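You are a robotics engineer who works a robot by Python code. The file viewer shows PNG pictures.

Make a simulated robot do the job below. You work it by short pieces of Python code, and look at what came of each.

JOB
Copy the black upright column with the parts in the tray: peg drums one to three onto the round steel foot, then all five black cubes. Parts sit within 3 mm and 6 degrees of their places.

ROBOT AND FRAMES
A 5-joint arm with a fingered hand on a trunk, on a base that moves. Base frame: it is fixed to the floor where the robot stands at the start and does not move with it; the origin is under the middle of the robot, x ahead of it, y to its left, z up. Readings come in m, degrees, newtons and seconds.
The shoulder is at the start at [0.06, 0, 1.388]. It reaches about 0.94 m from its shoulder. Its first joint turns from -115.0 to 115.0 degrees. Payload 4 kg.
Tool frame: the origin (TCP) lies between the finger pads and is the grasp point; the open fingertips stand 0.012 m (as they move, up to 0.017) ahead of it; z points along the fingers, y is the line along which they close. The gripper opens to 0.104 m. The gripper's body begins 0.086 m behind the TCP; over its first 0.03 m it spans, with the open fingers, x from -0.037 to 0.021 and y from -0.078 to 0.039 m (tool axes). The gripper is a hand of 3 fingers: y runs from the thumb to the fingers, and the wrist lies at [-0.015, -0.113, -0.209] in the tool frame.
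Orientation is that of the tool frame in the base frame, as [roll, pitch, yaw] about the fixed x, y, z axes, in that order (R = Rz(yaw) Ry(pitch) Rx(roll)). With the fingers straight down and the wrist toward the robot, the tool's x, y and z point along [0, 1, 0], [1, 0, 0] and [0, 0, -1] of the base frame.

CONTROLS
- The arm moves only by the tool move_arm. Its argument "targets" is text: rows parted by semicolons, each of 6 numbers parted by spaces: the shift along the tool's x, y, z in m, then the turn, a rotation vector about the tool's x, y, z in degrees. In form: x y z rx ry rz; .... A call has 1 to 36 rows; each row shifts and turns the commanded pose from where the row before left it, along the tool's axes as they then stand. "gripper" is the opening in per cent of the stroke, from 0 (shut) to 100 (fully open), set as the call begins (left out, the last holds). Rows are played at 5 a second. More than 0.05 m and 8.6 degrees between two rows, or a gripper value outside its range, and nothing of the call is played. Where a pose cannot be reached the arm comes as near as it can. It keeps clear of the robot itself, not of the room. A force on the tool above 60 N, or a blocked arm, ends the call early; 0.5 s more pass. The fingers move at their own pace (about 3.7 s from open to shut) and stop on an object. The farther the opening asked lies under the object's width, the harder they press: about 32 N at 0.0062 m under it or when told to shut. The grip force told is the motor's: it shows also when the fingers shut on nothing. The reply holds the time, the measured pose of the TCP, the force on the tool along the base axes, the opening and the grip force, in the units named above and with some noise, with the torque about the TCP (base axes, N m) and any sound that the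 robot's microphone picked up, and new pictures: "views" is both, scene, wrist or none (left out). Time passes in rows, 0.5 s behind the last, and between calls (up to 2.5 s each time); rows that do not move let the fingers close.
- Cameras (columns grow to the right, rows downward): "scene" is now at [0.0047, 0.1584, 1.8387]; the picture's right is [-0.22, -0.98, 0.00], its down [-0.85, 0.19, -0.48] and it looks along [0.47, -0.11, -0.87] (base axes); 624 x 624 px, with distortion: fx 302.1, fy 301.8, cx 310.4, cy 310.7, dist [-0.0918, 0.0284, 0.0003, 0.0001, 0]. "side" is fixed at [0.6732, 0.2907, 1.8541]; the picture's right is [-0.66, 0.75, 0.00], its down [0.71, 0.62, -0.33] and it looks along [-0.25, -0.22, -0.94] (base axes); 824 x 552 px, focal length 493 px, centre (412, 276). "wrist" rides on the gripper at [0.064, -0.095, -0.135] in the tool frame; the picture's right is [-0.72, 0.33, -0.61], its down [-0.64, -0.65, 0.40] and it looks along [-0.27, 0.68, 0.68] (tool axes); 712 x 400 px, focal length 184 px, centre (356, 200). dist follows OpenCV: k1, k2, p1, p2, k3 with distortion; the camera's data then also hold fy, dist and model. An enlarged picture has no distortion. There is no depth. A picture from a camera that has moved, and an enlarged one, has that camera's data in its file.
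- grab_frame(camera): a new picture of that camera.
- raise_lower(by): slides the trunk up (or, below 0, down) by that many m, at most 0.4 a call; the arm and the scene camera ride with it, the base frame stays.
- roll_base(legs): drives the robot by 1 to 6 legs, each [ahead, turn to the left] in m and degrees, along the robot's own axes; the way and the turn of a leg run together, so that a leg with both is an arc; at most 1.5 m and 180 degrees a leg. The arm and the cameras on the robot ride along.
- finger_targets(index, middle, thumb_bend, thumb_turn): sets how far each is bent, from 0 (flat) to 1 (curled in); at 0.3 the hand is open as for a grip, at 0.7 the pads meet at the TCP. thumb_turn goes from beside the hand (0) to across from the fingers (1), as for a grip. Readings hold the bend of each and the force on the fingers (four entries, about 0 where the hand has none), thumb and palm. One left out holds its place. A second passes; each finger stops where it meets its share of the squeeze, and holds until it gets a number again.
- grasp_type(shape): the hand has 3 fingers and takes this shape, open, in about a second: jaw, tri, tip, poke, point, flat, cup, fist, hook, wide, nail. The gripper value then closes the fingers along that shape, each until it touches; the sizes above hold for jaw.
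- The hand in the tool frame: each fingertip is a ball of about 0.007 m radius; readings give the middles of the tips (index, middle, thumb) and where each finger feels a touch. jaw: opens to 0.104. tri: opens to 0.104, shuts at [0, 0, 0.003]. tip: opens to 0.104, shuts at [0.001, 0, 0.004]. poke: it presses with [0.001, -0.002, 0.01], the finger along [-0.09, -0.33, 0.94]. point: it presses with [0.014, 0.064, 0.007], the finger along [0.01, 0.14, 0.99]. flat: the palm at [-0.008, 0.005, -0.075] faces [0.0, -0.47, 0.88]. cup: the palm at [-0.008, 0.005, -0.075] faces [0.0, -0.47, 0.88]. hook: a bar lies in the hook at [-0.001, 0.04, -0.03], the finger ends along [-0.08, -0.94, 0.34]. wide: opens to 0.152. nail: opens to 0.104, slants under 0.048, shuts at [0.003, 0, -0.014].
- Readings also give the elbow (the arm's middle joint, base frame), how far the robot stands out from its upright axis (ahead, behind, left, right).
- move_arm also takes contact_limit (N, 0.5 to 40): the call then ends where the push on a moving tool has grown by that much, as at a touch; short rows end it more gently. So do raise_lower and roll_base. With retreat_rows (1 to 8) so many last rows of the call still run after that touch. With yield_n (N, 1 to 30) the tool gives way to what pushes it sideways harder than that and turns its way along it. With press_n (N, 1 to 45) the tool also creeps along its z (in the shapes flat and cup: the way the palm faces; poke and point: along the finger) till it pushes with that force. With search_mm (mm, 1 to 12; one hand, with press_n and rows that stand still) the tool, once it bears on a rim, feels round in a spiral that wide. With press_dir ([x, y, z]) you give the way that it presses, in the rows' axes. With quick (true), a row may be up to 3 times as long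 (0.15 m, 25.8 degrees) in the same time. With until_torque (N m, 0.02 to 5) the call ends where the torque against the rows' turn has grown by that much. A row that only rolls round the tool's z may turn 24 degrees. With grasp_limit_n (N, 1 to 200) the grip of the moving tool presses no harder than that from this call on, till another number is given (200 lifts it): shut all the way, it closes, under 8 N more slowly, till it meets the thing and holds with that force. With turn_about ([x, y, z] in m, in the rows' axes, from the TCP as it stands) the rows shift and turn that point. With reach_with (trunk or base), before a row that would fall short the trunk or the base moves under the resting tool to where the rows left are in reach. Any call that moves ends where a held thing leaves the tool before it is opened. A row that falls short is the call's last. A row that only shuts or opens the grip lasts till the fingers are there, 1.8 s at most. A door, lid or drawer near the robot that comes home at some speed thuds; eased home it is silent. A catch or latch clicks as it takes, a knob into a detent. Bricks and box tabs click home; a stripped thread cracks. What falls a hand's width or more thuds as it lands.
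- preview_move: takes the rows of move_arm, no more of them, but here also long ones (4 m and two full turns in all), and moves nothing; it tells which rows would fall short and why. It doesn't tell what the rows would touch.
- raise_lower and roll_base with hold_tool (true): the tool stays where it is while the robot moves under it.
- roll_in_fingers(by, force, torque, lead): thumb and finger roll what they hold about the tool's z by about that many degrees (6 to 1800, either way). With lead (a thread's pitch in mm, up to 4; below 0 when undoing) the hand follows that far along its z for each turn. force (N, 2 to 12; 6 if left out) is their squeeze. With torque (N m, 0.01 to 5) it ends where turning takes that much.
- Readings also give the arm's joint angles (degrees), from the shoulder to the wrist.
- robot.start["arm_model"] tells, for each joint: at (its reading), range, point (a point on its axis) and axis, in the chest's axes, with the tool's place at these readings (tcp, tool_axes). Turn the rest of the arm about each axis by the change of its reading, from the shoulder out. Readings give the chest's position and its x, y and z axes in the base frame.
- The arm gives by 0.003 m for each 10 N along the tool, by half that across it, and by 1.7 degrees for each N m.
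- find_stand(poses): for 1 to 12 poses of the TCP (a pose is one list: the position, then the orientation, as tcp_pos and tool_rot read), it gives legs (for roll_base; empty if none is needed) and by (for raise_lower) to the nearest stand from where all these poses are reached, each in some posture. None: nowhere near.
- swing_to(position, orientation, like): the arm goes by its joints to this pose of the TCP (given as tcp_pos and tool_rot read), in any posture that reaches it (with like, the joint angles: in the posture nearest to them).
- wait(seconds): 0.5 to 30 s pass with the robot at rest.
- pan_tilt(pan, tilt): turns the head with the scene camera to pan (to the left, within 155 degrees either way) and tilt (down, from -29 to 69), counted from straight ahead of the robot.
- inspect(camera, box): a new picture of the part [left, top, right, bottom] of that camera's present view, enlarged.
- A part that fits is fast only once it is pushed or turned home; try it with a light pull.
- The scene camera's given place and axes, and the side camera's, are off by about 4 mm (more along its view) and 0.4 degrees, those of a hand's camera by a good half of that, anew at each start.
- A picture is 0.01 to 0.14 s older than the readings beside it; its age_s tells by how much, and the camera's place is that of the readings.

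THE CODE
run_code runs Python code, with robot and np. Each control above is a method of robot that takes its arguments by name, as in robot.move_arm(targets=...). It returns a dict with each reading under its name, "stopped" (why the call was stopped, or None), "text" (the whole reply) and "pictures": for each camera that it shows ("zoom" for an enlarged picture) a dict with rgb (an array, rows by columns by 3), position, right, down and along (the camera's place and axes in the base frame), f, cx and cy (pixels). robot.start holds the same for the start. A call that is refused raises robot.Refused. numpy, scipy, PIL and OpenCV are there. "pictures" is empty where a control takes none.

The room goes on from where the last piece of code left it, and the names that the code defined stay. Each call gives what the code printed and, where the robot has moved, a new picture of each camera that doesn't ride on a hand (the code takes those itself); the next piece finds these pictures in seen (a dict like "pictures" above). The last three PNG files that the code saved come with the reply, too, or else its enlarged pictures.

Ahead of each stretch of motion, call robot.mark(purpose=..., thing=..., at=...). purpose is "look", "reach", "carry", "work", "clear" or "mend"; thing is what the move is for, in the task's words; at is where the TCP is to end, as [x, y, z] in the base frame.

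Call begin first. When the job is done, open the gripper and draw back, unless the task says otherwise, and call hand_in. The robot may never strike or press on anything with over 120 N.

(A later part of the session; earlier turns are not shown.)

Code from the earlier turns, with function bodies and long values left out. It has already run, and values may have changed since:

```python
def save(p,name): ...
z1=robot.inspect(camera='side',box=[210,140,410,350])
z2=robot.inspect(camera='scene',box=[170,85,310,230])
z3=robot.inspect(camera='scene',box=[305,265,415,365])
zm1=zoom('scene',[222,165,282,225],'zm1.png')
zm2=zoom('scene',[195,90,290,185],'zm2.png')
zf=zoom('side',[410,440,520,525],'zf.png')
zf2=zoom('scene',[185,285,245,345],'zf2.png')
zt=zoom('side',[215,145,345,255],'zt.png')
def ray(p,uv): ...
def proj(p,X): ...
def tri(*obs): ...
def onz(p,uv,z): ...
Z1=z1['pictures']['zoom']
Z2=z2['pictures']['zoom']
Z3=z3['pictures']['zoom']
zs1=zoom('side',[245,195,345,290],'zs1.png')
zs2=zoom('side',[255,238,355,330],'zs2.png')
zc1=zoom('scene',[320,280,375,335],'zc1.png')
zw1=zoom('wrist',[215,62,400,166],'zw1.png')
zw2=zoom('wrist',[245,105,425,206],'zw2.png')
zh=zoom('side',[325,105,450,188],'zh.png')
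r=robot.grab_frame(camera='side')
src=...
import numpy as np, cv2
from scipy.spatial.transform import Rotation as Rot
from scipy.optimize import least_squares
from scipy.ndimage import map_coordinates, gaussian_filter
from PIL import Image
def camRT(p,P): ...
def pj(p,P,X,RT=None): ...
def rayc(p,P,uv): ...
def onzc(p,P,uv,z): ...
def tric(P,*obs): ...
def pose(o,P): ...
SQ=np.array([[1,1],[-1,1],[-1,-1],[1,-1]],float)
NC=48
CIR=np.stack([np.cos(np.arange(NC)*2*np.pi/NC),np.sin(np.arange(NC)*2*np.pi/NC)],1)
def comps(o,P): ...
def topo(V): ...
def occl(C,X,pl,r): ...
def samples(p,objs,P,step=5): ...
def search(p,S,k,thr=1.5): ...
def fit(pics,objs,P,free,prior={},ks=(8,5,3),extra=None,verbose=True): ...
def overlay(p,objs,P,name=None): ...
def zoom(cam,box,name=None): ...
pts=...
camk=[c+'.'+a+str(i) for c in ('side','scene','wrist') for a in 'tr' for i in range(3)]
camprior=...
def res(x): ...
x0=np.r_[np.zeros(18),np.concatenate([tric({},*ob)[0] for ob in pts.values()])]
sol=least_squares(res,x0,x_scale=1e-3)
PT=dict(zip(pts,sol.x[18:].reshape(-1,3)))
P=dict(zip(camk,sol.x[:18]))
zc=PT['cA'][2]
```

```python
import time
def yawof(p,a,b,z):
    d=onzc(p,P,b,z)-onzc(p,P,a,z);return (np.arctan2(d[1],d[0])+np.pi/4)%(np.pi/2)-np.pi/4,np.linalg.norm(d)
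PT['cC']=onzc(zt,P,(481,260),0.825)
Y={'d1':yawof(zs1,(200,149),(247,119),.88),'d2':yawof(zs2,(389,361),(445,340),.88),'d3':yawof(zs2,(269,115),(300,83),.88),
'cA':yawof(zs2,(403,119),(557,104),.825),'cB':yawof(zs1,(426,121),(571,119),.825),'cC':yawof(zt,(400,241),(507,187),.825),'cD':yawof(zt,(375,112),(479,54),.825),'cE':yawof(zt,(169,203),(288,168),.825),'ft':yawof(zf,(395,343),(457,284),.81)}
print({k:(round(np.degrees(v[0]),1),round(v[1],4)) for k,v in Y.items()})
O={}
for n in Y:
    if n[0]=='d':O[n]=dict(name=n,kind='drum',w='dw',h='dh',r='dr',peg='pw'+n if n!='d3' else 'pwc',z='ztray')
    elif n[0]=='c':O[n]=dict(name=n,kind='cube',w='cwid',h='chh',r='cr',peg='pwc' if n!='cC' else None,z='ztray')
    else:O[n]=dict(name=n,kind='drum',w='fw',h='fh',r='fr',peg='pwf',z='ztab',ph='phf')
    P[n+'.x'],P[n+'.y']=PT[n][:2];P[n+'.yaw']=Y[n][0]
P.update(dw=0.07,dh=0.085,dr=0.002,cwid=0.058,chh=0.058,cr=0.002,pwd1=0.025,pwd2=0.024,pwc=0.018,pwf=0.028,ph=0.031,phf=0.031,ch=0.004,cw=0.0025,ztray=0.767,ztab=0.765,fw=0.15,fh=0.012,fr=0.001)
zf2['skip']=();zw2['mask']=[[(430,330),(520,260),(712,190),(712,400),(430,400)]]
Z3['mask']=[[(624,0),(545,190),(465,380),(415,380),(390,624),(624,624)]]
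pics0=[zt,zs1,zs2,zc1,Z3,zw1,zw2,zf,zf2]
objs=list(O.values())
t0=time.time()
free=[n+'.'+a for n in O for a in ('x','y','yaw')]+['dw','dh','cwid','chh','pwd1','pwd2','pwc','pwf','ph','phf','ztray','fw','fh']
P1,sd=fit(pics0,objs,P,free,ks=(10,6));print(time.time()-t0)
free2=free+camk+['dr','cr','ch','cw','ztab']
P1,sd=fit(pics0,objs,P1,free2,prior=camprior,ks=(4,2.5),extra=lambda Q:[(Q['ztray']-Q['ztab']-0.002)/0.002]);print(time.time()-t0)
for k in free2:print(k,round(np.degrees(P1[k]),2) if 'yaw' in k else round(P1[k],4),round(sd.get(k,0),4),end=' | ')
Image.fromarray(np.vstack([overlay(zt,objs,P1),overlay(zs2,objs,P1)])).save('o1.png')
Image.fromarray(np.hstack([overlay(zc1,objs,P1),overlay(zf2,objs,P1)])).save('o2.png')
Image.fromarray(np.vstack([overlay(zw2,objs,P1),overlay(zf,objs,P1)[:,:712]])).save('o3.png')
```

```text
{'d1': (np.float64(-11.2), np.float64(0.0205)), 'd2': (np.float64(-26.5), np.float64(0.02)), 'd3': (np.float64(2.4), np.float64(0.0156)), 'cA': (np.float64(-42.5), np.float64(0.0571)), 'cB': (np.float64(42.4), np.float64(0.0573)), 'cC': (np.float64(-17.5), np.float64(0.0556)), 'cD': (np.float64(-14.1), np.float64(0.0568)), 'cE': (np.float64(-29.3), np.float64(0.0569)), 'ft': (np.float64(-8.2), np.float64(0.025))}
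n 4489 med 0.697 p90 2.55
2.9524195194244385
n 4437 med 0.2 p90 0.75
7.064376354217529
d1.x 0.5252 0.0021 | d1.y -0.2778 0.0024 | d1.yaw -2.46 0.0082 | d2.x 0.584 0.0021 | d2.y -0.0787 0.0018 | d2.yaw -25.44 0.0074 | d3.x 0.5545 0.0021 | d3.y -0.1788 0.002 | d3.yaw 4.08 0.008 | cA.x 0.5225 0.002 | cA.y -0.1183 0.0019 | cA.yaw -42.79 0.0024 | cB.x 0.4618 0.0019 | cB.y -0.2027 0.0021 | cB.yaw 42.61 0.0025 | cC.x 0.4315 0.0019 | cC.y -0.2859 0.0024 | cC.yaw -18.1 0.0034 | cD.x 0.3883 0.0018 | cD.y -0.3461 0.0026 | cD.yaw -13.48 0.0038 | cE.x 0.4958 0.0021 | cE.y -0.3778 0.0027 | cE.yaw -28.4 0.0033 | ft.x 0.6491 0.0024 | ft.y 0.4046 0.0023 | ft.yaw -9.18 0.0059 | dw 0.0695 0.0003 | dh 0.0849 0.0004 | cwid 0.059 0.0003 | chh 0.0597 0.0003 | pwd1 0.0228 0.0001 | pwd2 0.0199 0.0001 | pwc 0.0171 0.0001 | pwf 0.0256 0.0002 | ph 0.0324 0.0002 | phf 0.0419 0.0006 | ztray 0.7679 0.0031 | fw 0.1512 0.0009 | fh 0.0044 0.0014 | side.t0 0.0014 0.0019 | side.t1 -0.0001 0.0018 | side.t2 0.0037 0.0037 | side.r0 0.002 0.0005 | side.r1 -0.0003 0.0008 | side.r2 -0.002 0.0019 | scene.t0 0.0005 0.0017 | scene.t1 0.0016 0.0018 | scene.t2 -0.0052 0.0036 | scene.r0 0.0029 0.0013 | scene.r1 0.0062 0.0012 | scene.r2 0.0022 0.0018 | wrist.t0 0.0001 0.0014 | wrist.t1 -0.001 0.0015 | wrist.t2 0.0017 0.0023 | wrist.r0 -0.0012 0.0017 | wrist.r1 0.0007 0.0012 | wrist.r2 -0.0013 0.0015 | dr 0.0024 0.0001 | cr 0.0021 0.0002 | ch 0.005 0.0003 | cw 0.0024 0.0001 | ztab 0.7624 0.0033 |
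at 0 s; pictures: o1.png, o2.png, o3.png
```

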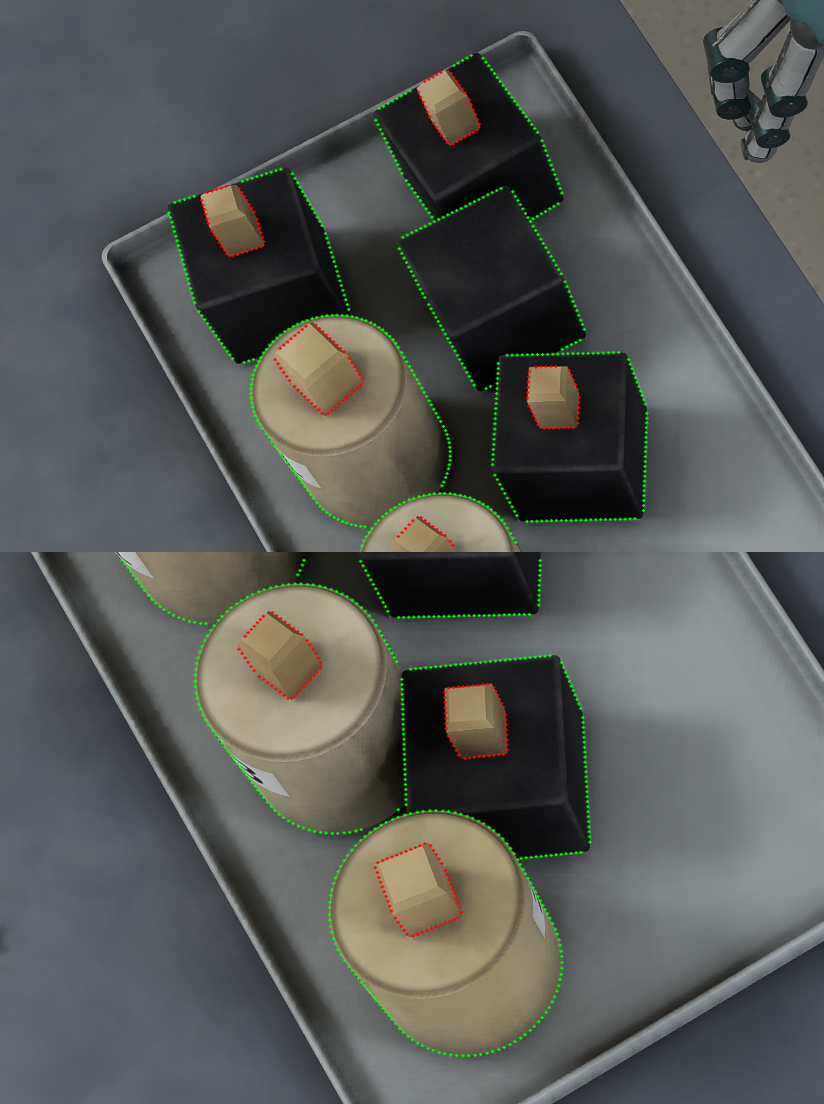

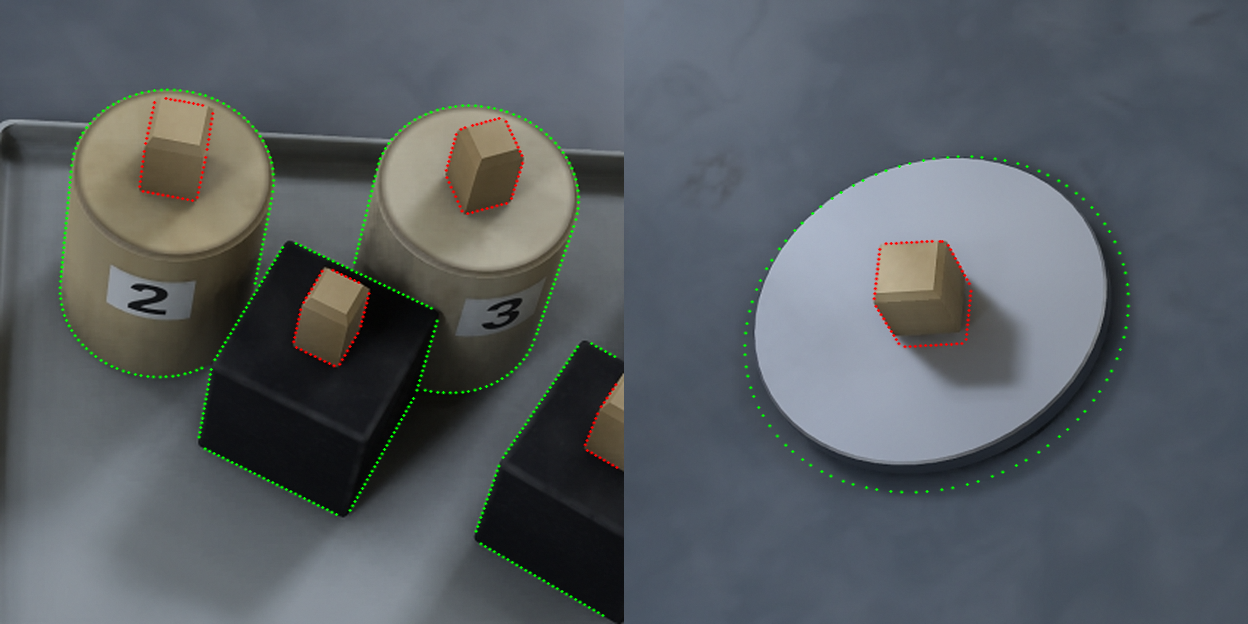

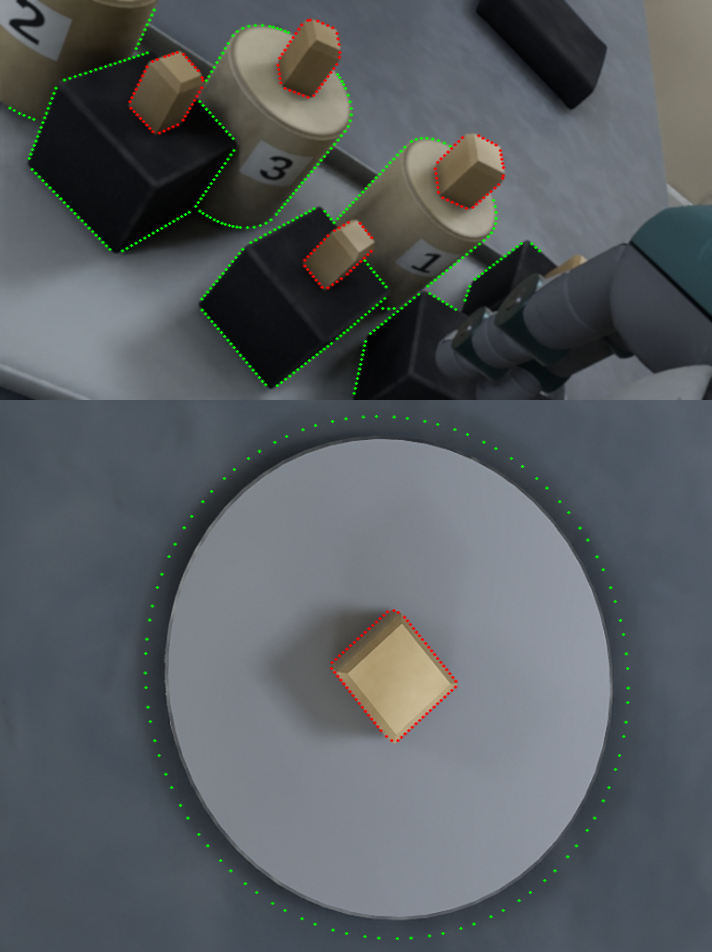

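```python
src=src.replace("if vis[f1]==vis[f2]:continue","if vis[f1]==vis[f2] and not (ci==1 and vis[f1] and p.get('crease',True)):continue")
open('vis.py','w').write(src); exec(src)
P1.update(fw=0.139,fh=0.012,phf=0.0324,ztab=0.7645)
P1,sd=fit([zf,zf2],[O['ft']],P1,['ft.x','ft.y','ft.yaw','fw','fh','pwf','phf'],ks=(6,4))
P2,sd=fit(pics0,objs,P1,free2,prior=camprior,ks=(4,3,2.5),extra=lambda Q:[(Q['ztray']-Q['ztab']-0.002)/0.002])
for k in free2:print(k,round(np.degrees(P2[k]),2) if 'yaw' in k else round(P2[k],4),round(sd.get(k,0),4),end=' | ')
P=P2
def crop(p,X,half=60,s=4,objs=None,PP=None):
    PP=PP or P
    u=pj(p,PP,X)[0];x0,y0=int(u[0]-half),int(u[1]-half)
    im=np.array(Image.fromarray(np.asarray(p['rgb']).astype(np.uint8)).crop((x0,y0,x0+2*half,y0+2*half)).resize((2*half*s,2*half*s),Image.BICUBIC))
    if objs:
        for sm in samples(p,objs,PP):
            for q in sm['u']:cv2.circle(im,(int((q[0]-x0)*s),int((q[1]-y0)*s)),1,(255,0,0) if sm['ci'] else (0,255,0),-1)
    return im
Image.fromarray(np.vstack([np.hstack([crop(p,[P[n+'.x'],P[n+'.y'],0.87],60,3,objs) for p in ps]) for n,ps in [('d1',(zs1,Z3,zw2)),('d2',(zs2,zc1,zw1)),('d3',(zs2,zc1,zw2))]])).save('o1.png')
def oncyl(p,uv,c,R):
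    o,d=rayc(p,P,uv);a=d[:2]@d[:2];b=2*d[:2]@(o[:2]-c);cc=(o[:2]-c)@(o[:2]-c)-R*R;t=(-b-np.sqrt(b*b-4*a*cc))/2/a;X=o+t*d
    return round(np.degrees(np.arctan2(X[1]-c[1],X[0]-c[0]))%360,1),round(X[2],4)
print()
for n,p,uvs in [('d2',zc1,[(108,285),(194,299)]),('d3',zc1,[(461,320),(541,296)]),('d1',zw2,[(404,251),(443,271)])]:
    print(n,[oncyl(p,uv,np.array([P[n+'.x'],P[n+'.y']]),0.035) for uv in uvs])
mb=onzc(zm1,P,(359,527),P['ztab']);print(mb)
M=[]
Pm=dict(P)
for i in range(8):
    n='m%d'%i
    M.append(dict(name=n,kind='drum' if i<3 else 'cube',w='dw' if i<3 else 'cwid',h='dh' if i<3 else 'chh',r='dr',peg=None,z=n+'.z'))
    Pm.update({n+'.x':mb[0],n+'.y':mb[1],n+'.z':P['ztab']+min(i,3)*0.085+max(0,i-3)*0.06,n+'.yaw':np.radians(15)})
print(yawof(zm2,(237,106),(329,81),P['ztab']+0.555))
Image.fromarray(np.hstack([overlay(zm1,M,Pm),overlay(zm2,M,Pm)])).save('o2.png')
Image.fromarray(np.hstack([overlay(zf2,objs,P)[:552],overlay(zf,objs,P)])).save('o3.png')
```

```text
n 493 med 0.455 p90 1.54
n 5698 med 0.216 p90 0.54
d1.x 0.525 0.0021 | d1.y -0.278 0.0023 | d1.yaw -2.43 0.0049 | d2.x 0.5838 0.0021 | d2.y -0.0788 0.0018 | d2.yaw -25.43 0.0046 | d3.x 0.5543 0.0021 | d3.y -0.1789 0.002 | d3.yaw 4.72 0.0047 | cA.x 0.5222 0.0019 | cA.y -0.1184 0.0019 | cA.yaw -42.76 0.0024 | cB.x 0.4614 0.0018 | cB.y -0.2028 0.0021 | cB.yaw 42.65 0.0025 | cC.x 0.4312 0.0018 | cC.y -0.2861 0.0023 | cC.yaw -18.07 0.0034 | cD.x 0.3879 0.0018 | cD.y -0.3464 0.0026 | cD.yaw -13.48 0.0038 | cE.x 0.4955 0.0021 | cE.y -0.3781 0.0027 | cE.yaw -28.39 0.0033 | ft.x 0.649 0.0024 | ft.y 0.4051 0.0023 | ft.yaw -9.04 0.0037 | dw 0.0696 0.0003 | dh 0.0849 0.0004 | cwid 0.059 0.0003 | chh 0.0598 0.0003 | pwd1 0.0229 0.0001 | pwd2 0.0199 0.0001 | pwc 0.017 0.0001 | pwf 0.0259 0.0001 | ph 0.0319 0.0002 | phf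 0.0313 0.0003 | ztray 0.7669 0.0031 | fw 0.1373 0.0007 | fh 0.012 0.0003 | side.t0 0.0017 0.0019 | side.t1 -0.0011 0.0018 | side.t2 0.0031 0.0037 | side.r0 0.0011 0.0004 | side.r1 -0.0002 0.0008 | side.r2 -0.0022 0.0019 | scene.t0 0.0006 0.0017 | scene.t1 0.0008 0.0016 | scene.t2 -0.0055 0.0036 | scene.r0 0.0016 0.0009 | scene.r1 0.0061 0.0011 | scene.r2 0.0018 0.0018 | wrist.t0 -0.0002 0.0014 | wrist.t1 -0.0009 0.0015 | wrist.t2 0.002 0.0023 | wrist.r0 -0.0028 0.0016 | wrist.r1 0.0005 0.0011 | wrist.r2 -0.0024 0.0015 | dr 0.0021 0.0001 | cr 0.0021 0.0002 | ch 0.0041 0.0001 | cw 0.002 0.0 | ztab 0.7632 0.0031 | 
d2 [(np.float64(129.3), np.float64(0.822)), (np.float64(180.3), np.float64(0.8235))]
d3 [(np.float64(160.4), np.float64(0.8215)), (np.float64(211.6), np.float64(0.8212))]
d1 [(np.float64(150.5), np.float64(0.8215)), (np.float64(206.0), np.float64(0.8164))]
[1.1798 0.1633 0.7632]
(np.float64(0.28830412786334514), np.float64(0.05534475911821115))
at 0 s; pictures: o1.png, o2.png, o3.png
```

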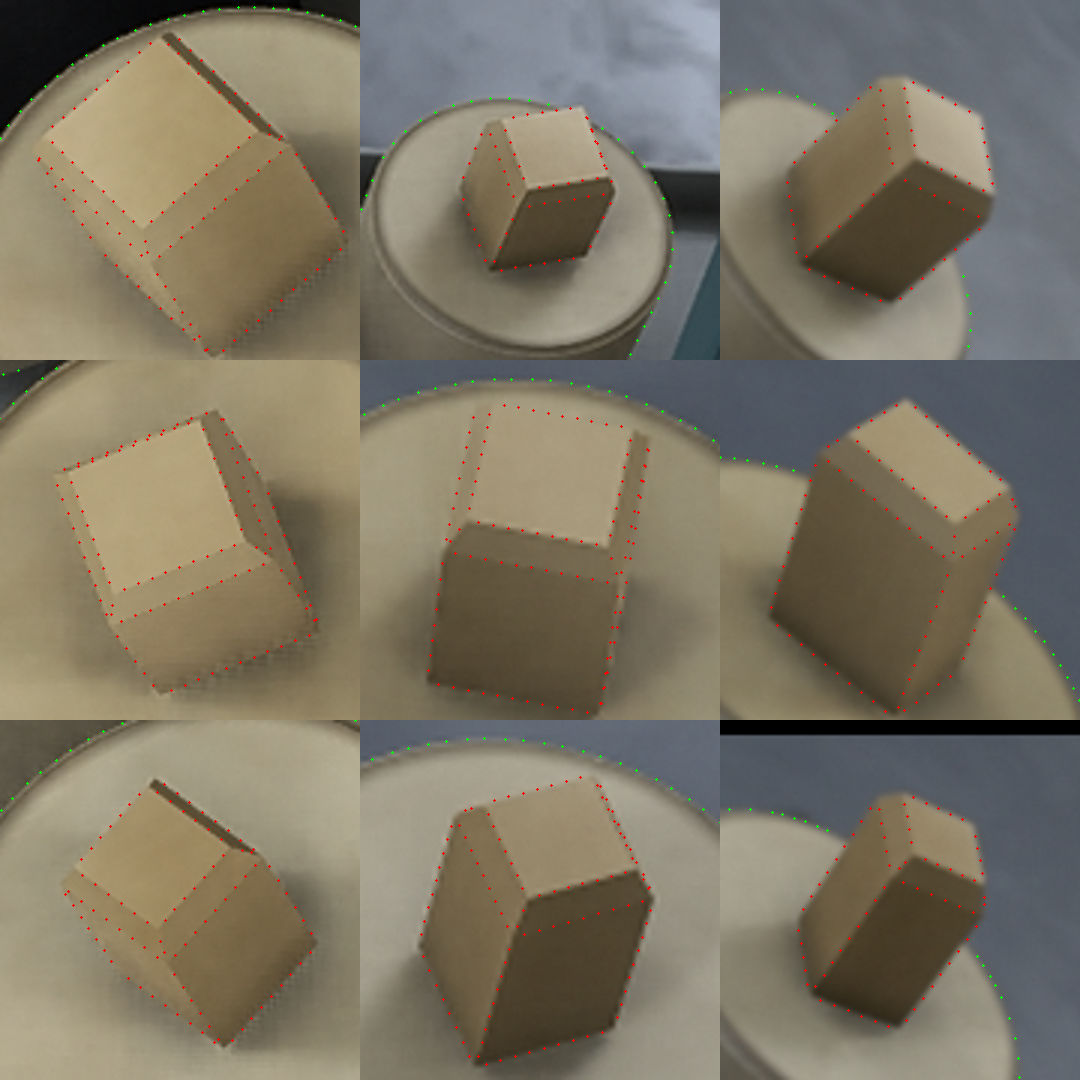

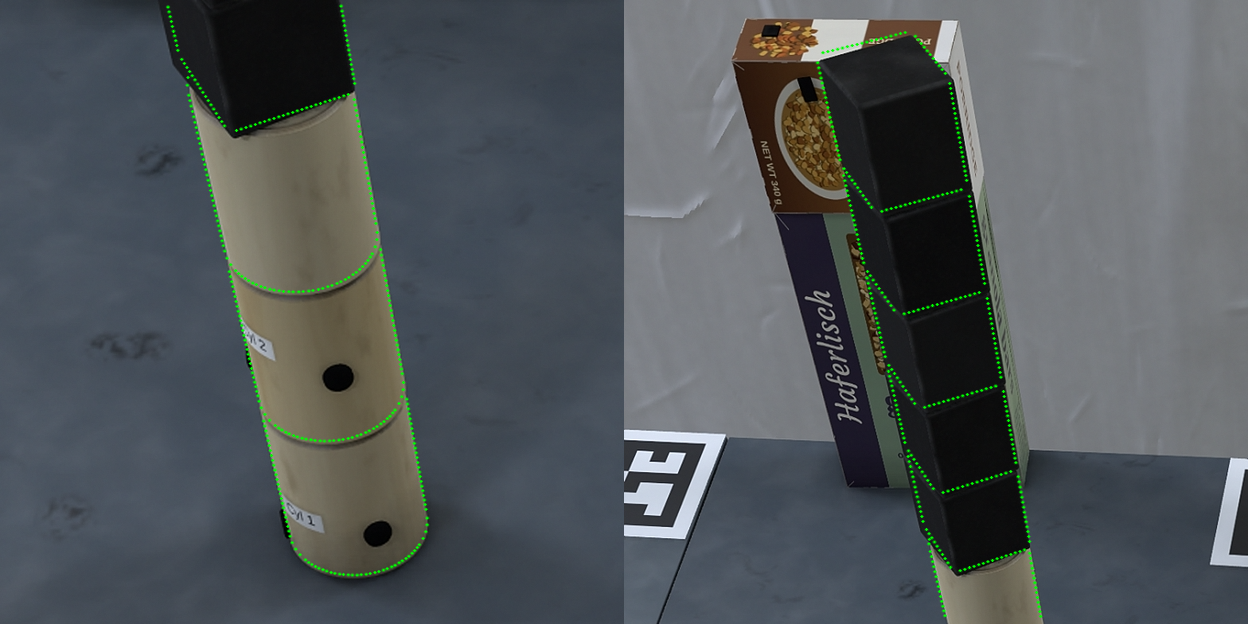

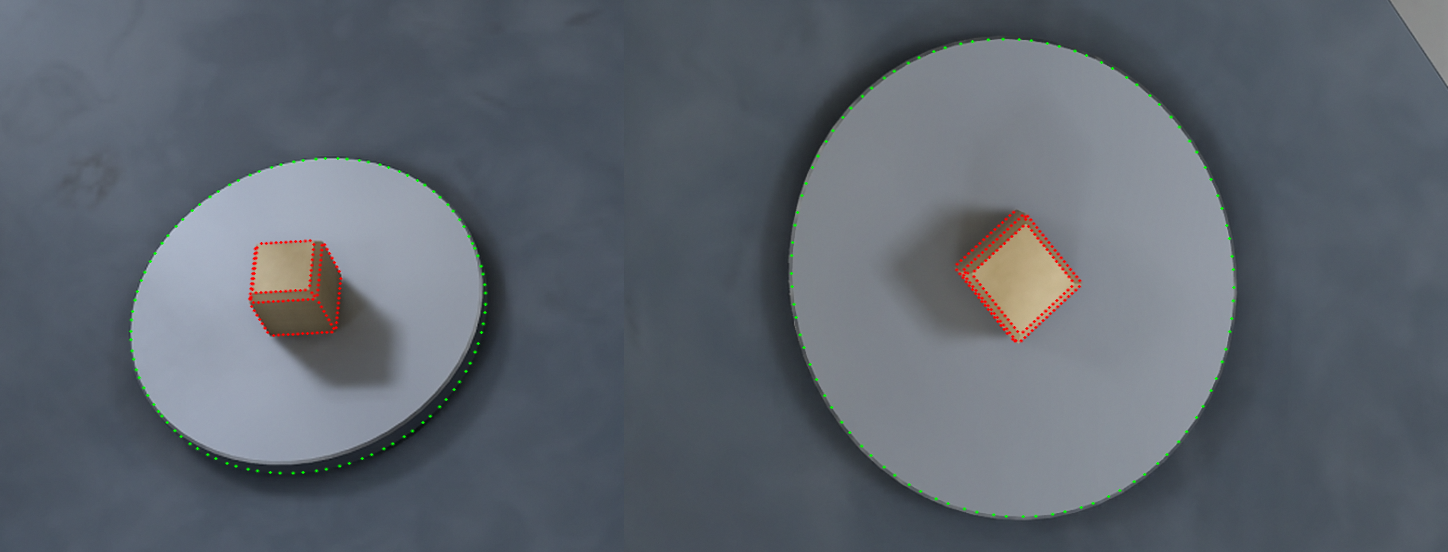

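```python
S0=robot.start
sp=dict(S0['pictures']['side']);sp['cam']='side'
e0=onzc(sp,P,(289,97),P['ztab']);e1=onzc(sp,P,(594,551),P['ztab']);print('edge',e0,e1,np.degrees(np.arctan2(*(e1-e0)[1::-1])))
def Rtool(az):
    a=np.radians(az);u=np.array([np.cos(a),np.sin(a),0]);n=np.array([-u[1],u[0],0]);return np.stack([n,u,[0,0,-1]],1)
LAT=0.0153
def azfor(S,X):
    d=np.array(X[:2])-S[:2];return np.degrees(np.arctan2(d[1],d[0])-np.arcsin(LAT/np.linalg.norm(d)))
def rows_from(p0,R0,poses):
    out=[]
    for p,R in poses:
        out.append(' '.join('%.5f'%v for v in R0.T@(np.array(p)-p0))+' '+' '.join('%.3f'%v for v in Rot.from_matrix(R0.T@R).as_rotvec(degrees=True)));p0,R0=np.array(p),R
    return '; '.join(out)
S=np.array([0.06,0]);p0=np.array(S0['tcp_pos']);R0=Rtool(azfor(S,p0));print(azfor(S,p0))
def at(az,r,z):
    R=Rtool(az);return np.r_[S,z]+R[:,1]*r+R[:,0]*LAT,R
for az in (80,90,100,108):
    ps=[at(a,0.55,1.0) for a in np.linspace(-20,az,8)]+[at(az,0.45,0.8),at(az,0.66,0.8),at(az,0.58,1.1),at(az,0.58,1.38),at(az,0.48,1.42)]
    r=robot.preview_move(targets=rows_from(p0,R0,ps));print(az,r['text'])
print(r.keys())
```

```text
edge [ 0.2134 -0.5471  0.7632] [0.5749 0.6803 0.7632] 73.59137120401877
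-33.780367620733195
80 every row is in reach
fingertips at the last pose, as now bent (base frame): [[0.136, 0.533, 1.418], [0.153, 0.531, 1.417], [0.121, 0.417, 1.419]]
90 every row is in reach
fingertips at the last pose, as now bent (base frame): [[0.043, 0.539, 1.418], [0.06, 0.539, 1.417], [0.048, 0.422, 1.419]]
100 every row is in reach
fingertips at the last pose, as now bent (base frame): [[-0.05, 0.527, 1.418], [-0.034, 0.531, 1.417], [-0.025, 0.413, 1.419]]
108 would fall short: row 8, 9, 10, 11, 12, 13 (row 8: the arm would meet the robot's body; short by 0.005 m and 1.0 degrees; no clear posture reaches the last pose from here; with reach_with the robot looks for a place from which the rows are in reach)
fingertips at the last pose, as now bent (base frame): [[-0.123, 0.507, 1.418], [-0.107, 0.513, 1.417], [-0.082, 0.397, 1.419]]
dict_keys(['stopped', 'text', 'would fall short', 'fingertips at the last pose, as now bent (base frame)', 'pictures'])
at 0 s; pictures: scene, side
```

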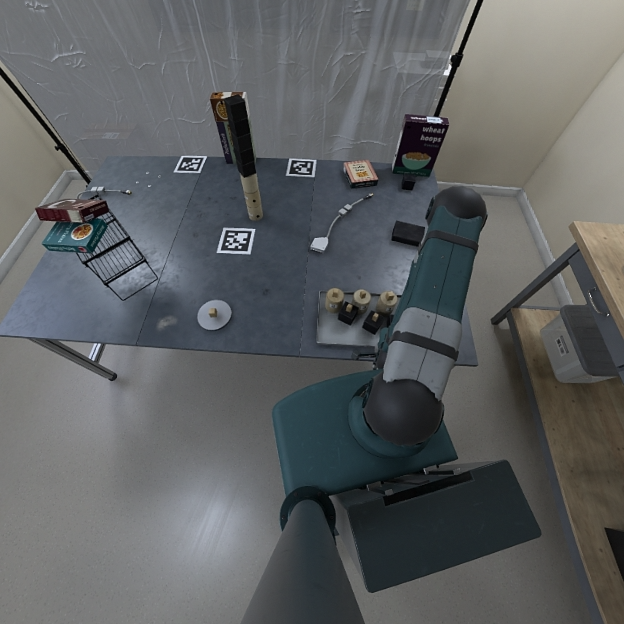

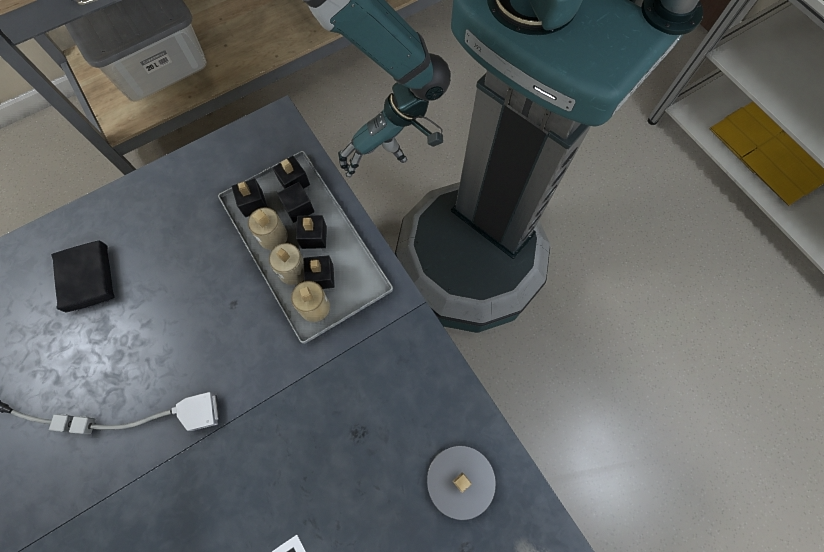

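```python
LOG=[];last=dict(S0)
def keep(r,show=True):
    global last
    last=r;LOG.append({k:v for k,v in r.items() if k!='pictures'})
    if show:print('t',r['t'],'stop',r['stopped'],'tcp',r['tcp_pos'],r['tool_rot'],'F',r['ft_force'],'T',r['wrist_torque'],'open',r['opening'],r['finger_force'],'J',r['joint angles'],'base',r['robot x, y, heading'],'chest',r['chest position'],{k:v for k,v in r.items() if k not in S0})
    return r
def shoulder(r=None):
    r=r or last;return (np.array(r['chest position'])+0.06*np.array(r['chest axes'][0]))[:2]
def Rmeas(r=None): return Rot.from_euler('xyz',(r or last)['tool_rot'],degrees=True).as_matrix()
def smooth(way,vmax=0.04,blend=0.04):
    W=[np.array(w,float) for w in way];pts=[W[0]]
    for i in range(1,len(W)-1):
        a=W[i-1]-W[i];b=W[i+1]-W[i];la,lb=np.linalg.norm(a),np.linalg.norm(b)
        A=W[i]+a/la*min(blend,la*(0.5 if i>1 else 0.9));B=W[i]+b/lb*min(blend,lb*(0.5 if i<len(W)-2 else 0.9))
        pts+=[(1-t)**2*A+2*t*(1-t)*W[i]+t*t*B for t in np.linspace(0,1,12)]
    pts=np.array(pts+[W[-1]]);s=np.r_[0,np.cumsum(np.linalg.norm(np.diff(pts,axis=0),axis=1))];L=s[-1]
    for n in range(1,37):
        v=np.minimum(1,np.minimum(np.arange(n)+0.8,np.arange(n)[::-1]+0.8)/2.3)
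        if v.sum()*vmax>=L:break
    q=np.cumsum(v)/v.sum()*L
    return np.stack([np.interp(q,s,pts[:,k]) for k in range(3)],1)
def plan(way,vmax=0.04,blend=0.04,dR=None):
    S=shoulder();p0=np.array(last['tcp_pos']);pts=smooth([p0]+list(way),vmax,blend)
    R0=Rtool(azfor(S,p0));dR=np.zeros(3) if dR is None else np.array(dR,float)
    return rows_from(p0,R0,[(p,Rtool(azfor(S,p))@Rot.from_rotvec(dR*(i+1)/len(pts),degrees=True).as_matrix()) for i,p in enumerate(pts)])
def go(way,vmax=0.04,blend=0.04,dR=None,**kw):
    return keep(robot.move_arm(targets=plan(way,vmax,blend,dR),**kw))
def pos(n,z): return np.array([P[n+'.x'],P[n+'.y'],z])
def L3(x): return [round(float(v),4) for v in x]
SIZE={'side':(824,552),'scene':(624,624),'wrist':(712,400)}
NSHOT=[0]
def look(cam,X,mag=6,name=None):
    g=dict(robot.grab_frame(camera=cam)['pictures'][cam]);g['cam']=cam
    u=pj(g,P,X)[0]
    if 'dist' in g:
        x=(u-[g['cx'],g['cy']])/g['f'];r2=x@x;u=x*(1+g['dist'][0]*r2+g['dist'][1]*r2*r2)*g['f']+[g['cx'],g['cy']]
    W,H=SIZE[cam];w,h=W/mag/2,H/mag/2
    u=np.clip(u,[w,h],[W-w,H-h])
    z=zoom(cam,[u[0]-w,u[1]-h,u[0]+w,u[1]+h],name);z['tcp']=np.array(last['tcp_pos']);z['Rt']=Rmeas();return z
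robot.mark(purpose='reach',thing='drum one',at=L3(pos('d1',0.83)))
go([pos('d1',0.94),pos('d1',0.905)],gripper=84)
a1=look('wrist',pos('d1',0.83),2.5,'a1.png')
a2=look('side',pos('d1',0.90),5,'a2.png')
```

```text
t 2.2 stop None tcp [0.5227, -0.2794, 0.902] [-179.5, -0.3, 56.9] F [-0.9, 0.2, 0.6] T [0.0, 0.0, -0.02] open 0.0867 0.1 J [32.7, 72.2, 0.0, 98.6, 0.0, -27.4, 0.5] base [0.0011, 0.0034, -0.1] chest [-0.0007, -0.0013, 1.3883] {"joints allow a turn about the tool's z of": [0.0, 0.0]}
at 2 s; pictures: scene, side, a1.png, a2.png
```

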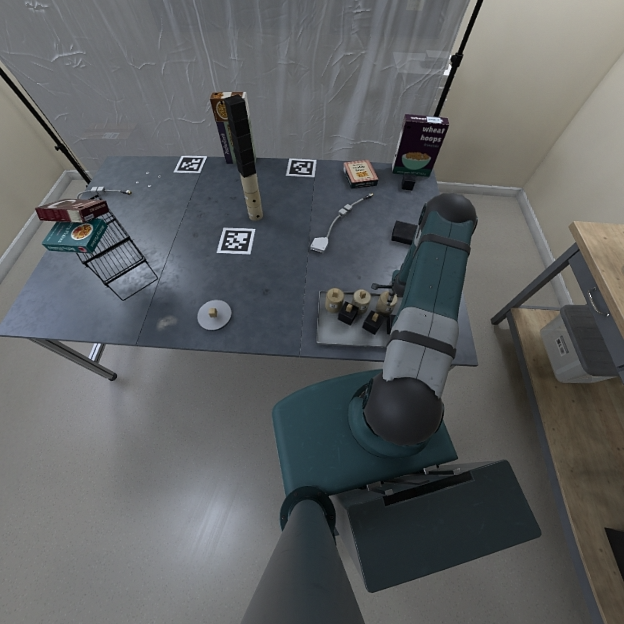

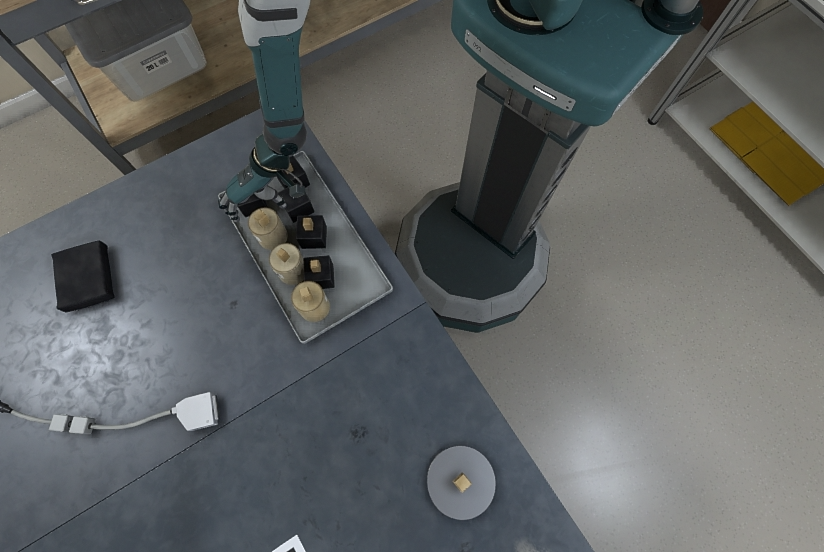

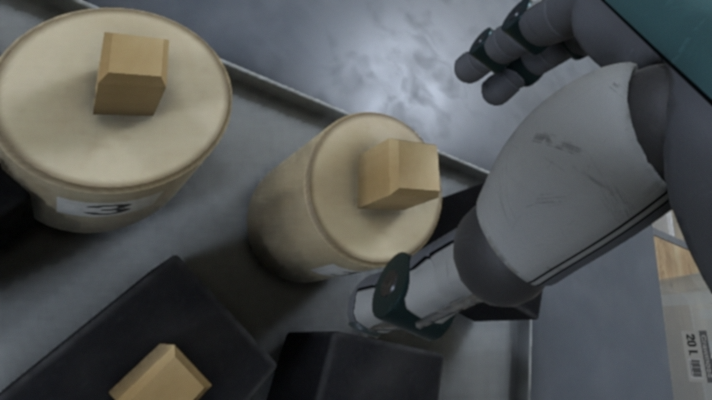

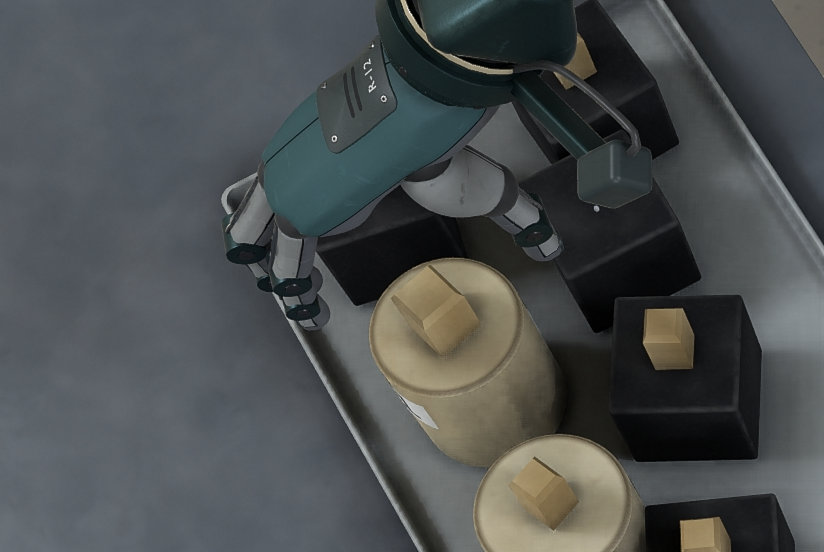

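```python
KEY='fingertips at the last pose, as now bent (base frame)'
def cmdpose(n=4):
    f=lambda v: np.array(robot.preview_move(targets='%.5f %.5f %.5f 0 0 0'%tuple(v))[KEY]).mean(0)
    R=np.stack([(f(e*1.5)-f(-e*1.5))/3 for e in np.eye(3)],1);u,s,vt=np.linalg.svd(R);R=u@vt
    rs=np.random.RandomState(0);ds=rs.uniform(-.002,.002,(n,3))
    p=np.mean([f(d)-R@d for d in ds],0)-R@np.mean(last['fingertips'],0)
    return p,R,s
t0=time.time();pc,Rc,s=cmdpose();print(pc,Rot.from_matrix(Rc).as_euler('xyz',degrees=True),s,time.time()-t0)
print(last['fingertips'],last['bend'])
print(a1['position'],a1['Rt'].T@(a1['position']-a1['tcp']),a1['Rt'].T@np.stack([a1['right'],a1['down'],a1['along']],1))
R00=Rmeas(S0);print(R00.T@(zw1['position']-S0['tcp_pos']),R00.T@np.stack([zw1['right'],zw1['down'],zw1['along']],1))
tips=np.array(last['fingertips'])@Rmeas().T+last['tcp_pos']
def tipover(p,tips,PP,ob=None):
    im=overlay(p,ob or objs,PP);C=camRT(p,PP)
    for X in tips:
        u=pj(p,PP,X)[0];cv2.circle(im,(int(u[0]),int(u[1])),int(p['f']*0.007/((X-C[1])@C[0][:,2])),(255,255,0),1)
    return im
Image.fromarray(tipover(a1,tips,P)).resize((1424,800)).save('o1.png');Image.fromarray(tipover(a2,tips,P)).save('o2.png')
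```

```text
[ 0.5217 -0.2818  0.9047] [-179.9946   -0.1603   56.8706] [1.0001 1.     0.9998] 2.4044735431671143
[[0.0053, 0.0502, 0.0039], [-0.0106, 0.0515, 0.0036], [0.0004, -0.0515, 0.002]] [0.37, 0.36, 0.37, 0.98]
[ 0.481  -0.1745  1.0404] [ 0.0658 -0.0934 -0.1372] [[-0.7204 -0.6392 -0.2692]
 [ 0.3235 -0.653   0.685 ]
 [-0.6135  0.4064  0.677 ]]
[ 0.0636 -0.0957 -0.1358] [[-0.7185 -0.6421 -0.2677]
 [ 0.3275 -0.6517  0.6841]
 [-0.6136  0.4039  0.6785]]
at 2 s; pictures: scene, side, o1.png, o2.png
```

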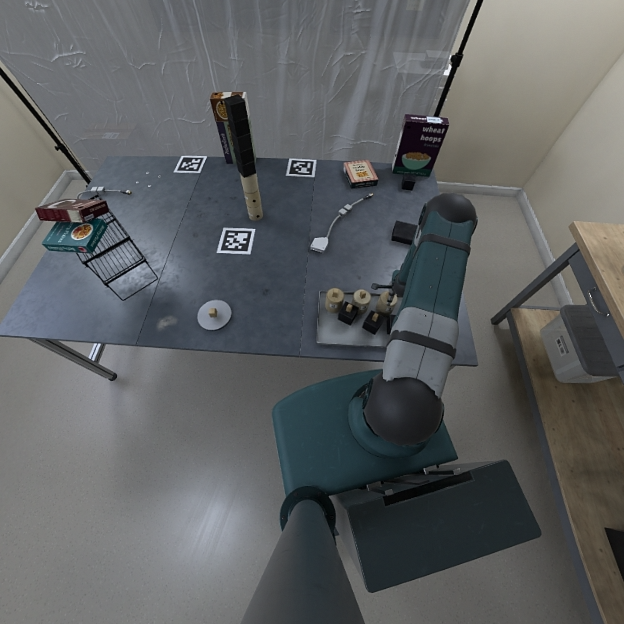

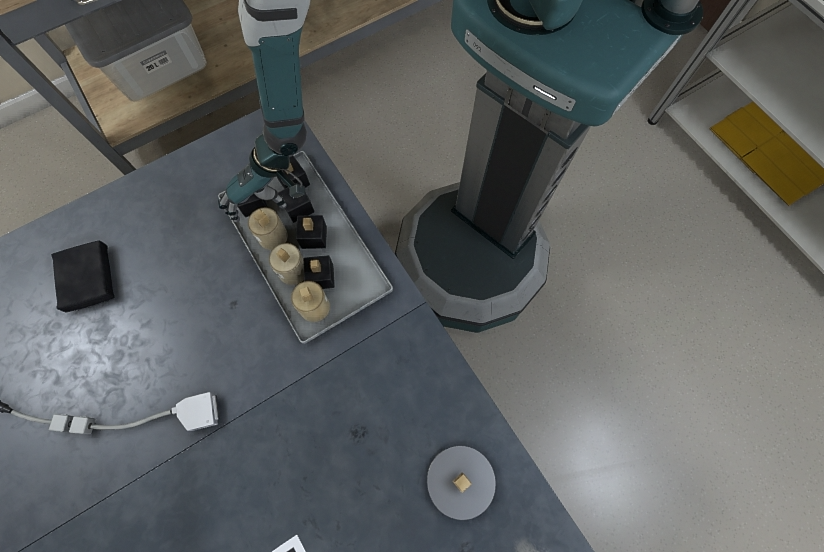

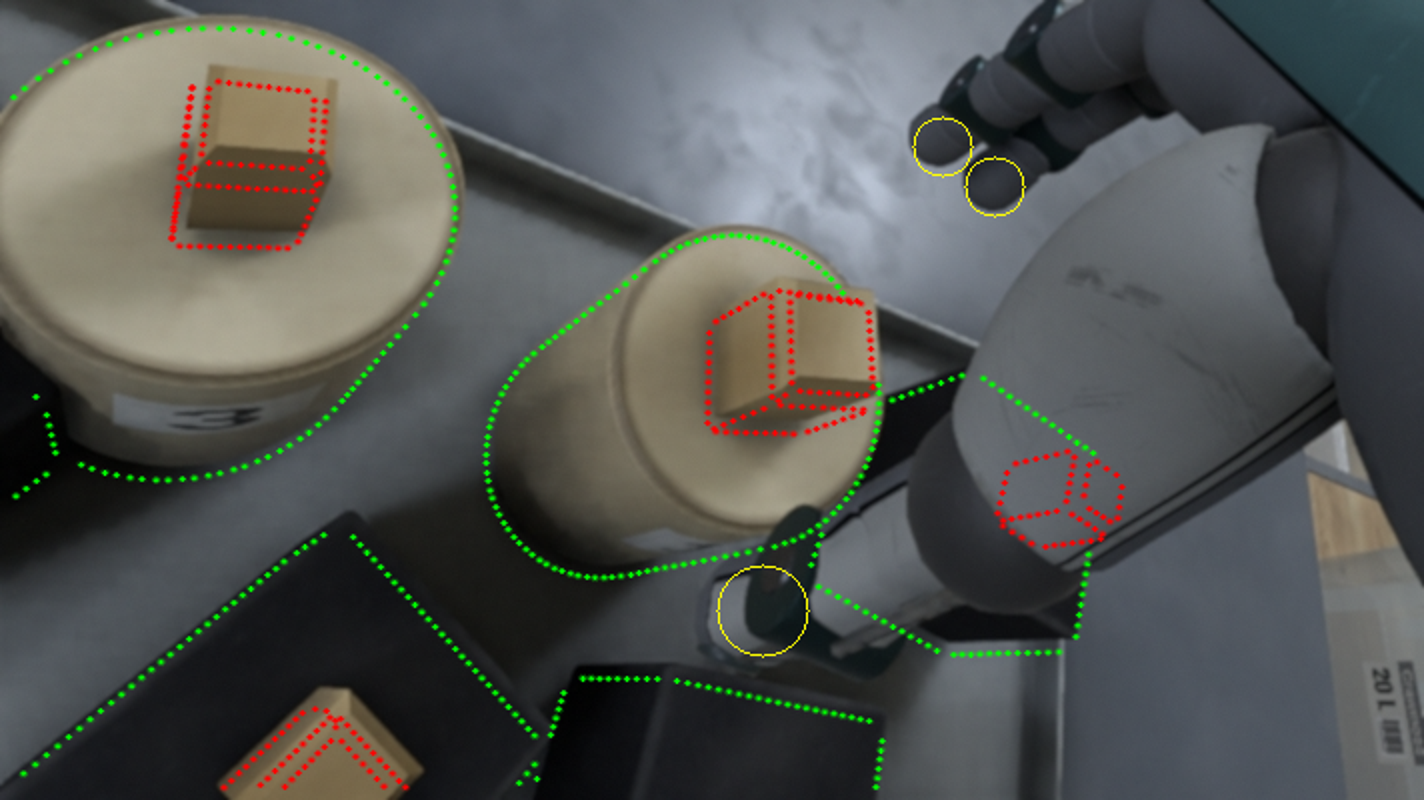

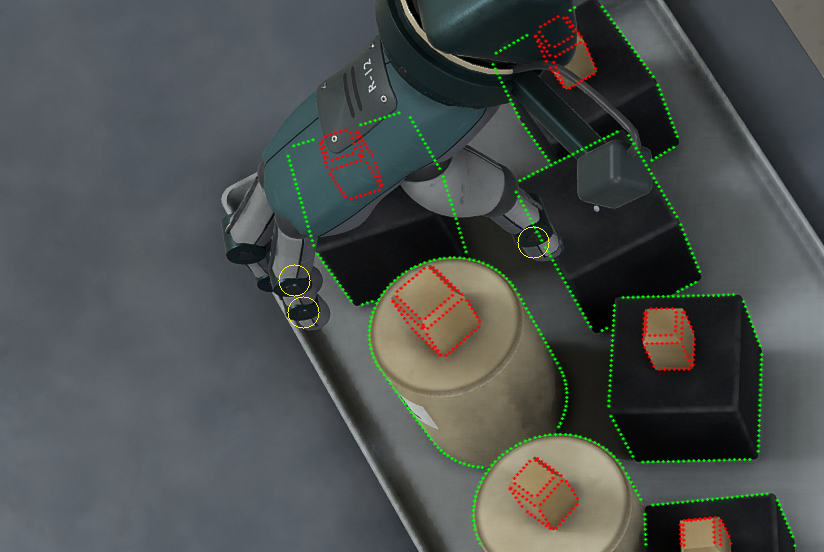

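```python
def orth(R):
    u,s,vt=np.linalg.svd(R);return u@vt
CR=lambda p: orth(np.stack([p['right'],p['down'],p['along']],1).astype(float))
Rtc=orth(a1['Rt'].T@CR(a1)+R00.T@CR(zw1));ttc=np.array([0.064,-0.095,-0.135])
def toolof(p,Q=None):
    R=CR(p);t=np.array(p['position'],float);s=p.get('shot')
    if Q is not None and s:
        t=t+np.array([Q.get(s+'.t%d'%i,0) for i in range(3)]);R=Rot.from_rotvec([Q.get(s+'.r%d'%i,0) for i in range(3)]).as_matrix()@R
    Rt=R@Rtc.T;return t-Rt@ttc,Rt
eul=lambda R: Rot.from_matrix(R).as_euler('xyz',degrees=True).round(2)
for p in (zw1,a1): t,R=toolof(p);print(t,eul(R))
a3=look('wrist',tips[:2].mean(0),6,'a3.png')
a4=look('side',tips.mean(0),9,'a4.png')
print(a3['position'])
zw1['shot']=zw2['shot']='s0';a1['shot']=a3['shot']='s1'
a1['mask']=[[(345,285),(385,255),(415,245),(455,220),(480,180),(520,120),(440,70),(500,0),(712,0),(712,400),(545,400),(545,300),(450,335),(345,340)]]
def shotprior(s,t=0.0008,r=0.0025): return {s+'.'+a+str(i):(0,t if a=='t' else r) for a in 'tr' for i in range(3)}
Pa,sd=fit([a1],objs,P,list(shotprior('s1')),prior=shotprior('s1',0.005,0.01),ks=(12,8,4,2.5))
print([round(Pa[k],4) for k in shotprior('s1')]);t,R=toolof(a1,Pa);print(t,eul(R))
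overlay(a1,objs,Pa,'o1.png');
```

```text
[ 0.2966 -0.1403  0.9543] [-179.93   -0.16   55.7 ]
[ 0.525  -0.2789  0.9043] [-179.57   -0.34   56.8 ]
[ 0.481  -0.1745  1.0404]
n 601 med 0.254 p90 0.71
[np.float64(-0.0024), np.float64(0.0012), np.float64(-0.0005), np.float64(0.001), np.float64(0.0024), np.float64(-0.0003)]
[ 0.5223 -0.2776  0.9036] [-179.43   -0.31   56.78]
at 2 s; pictures: a3.png, a4.png, o1.png
```

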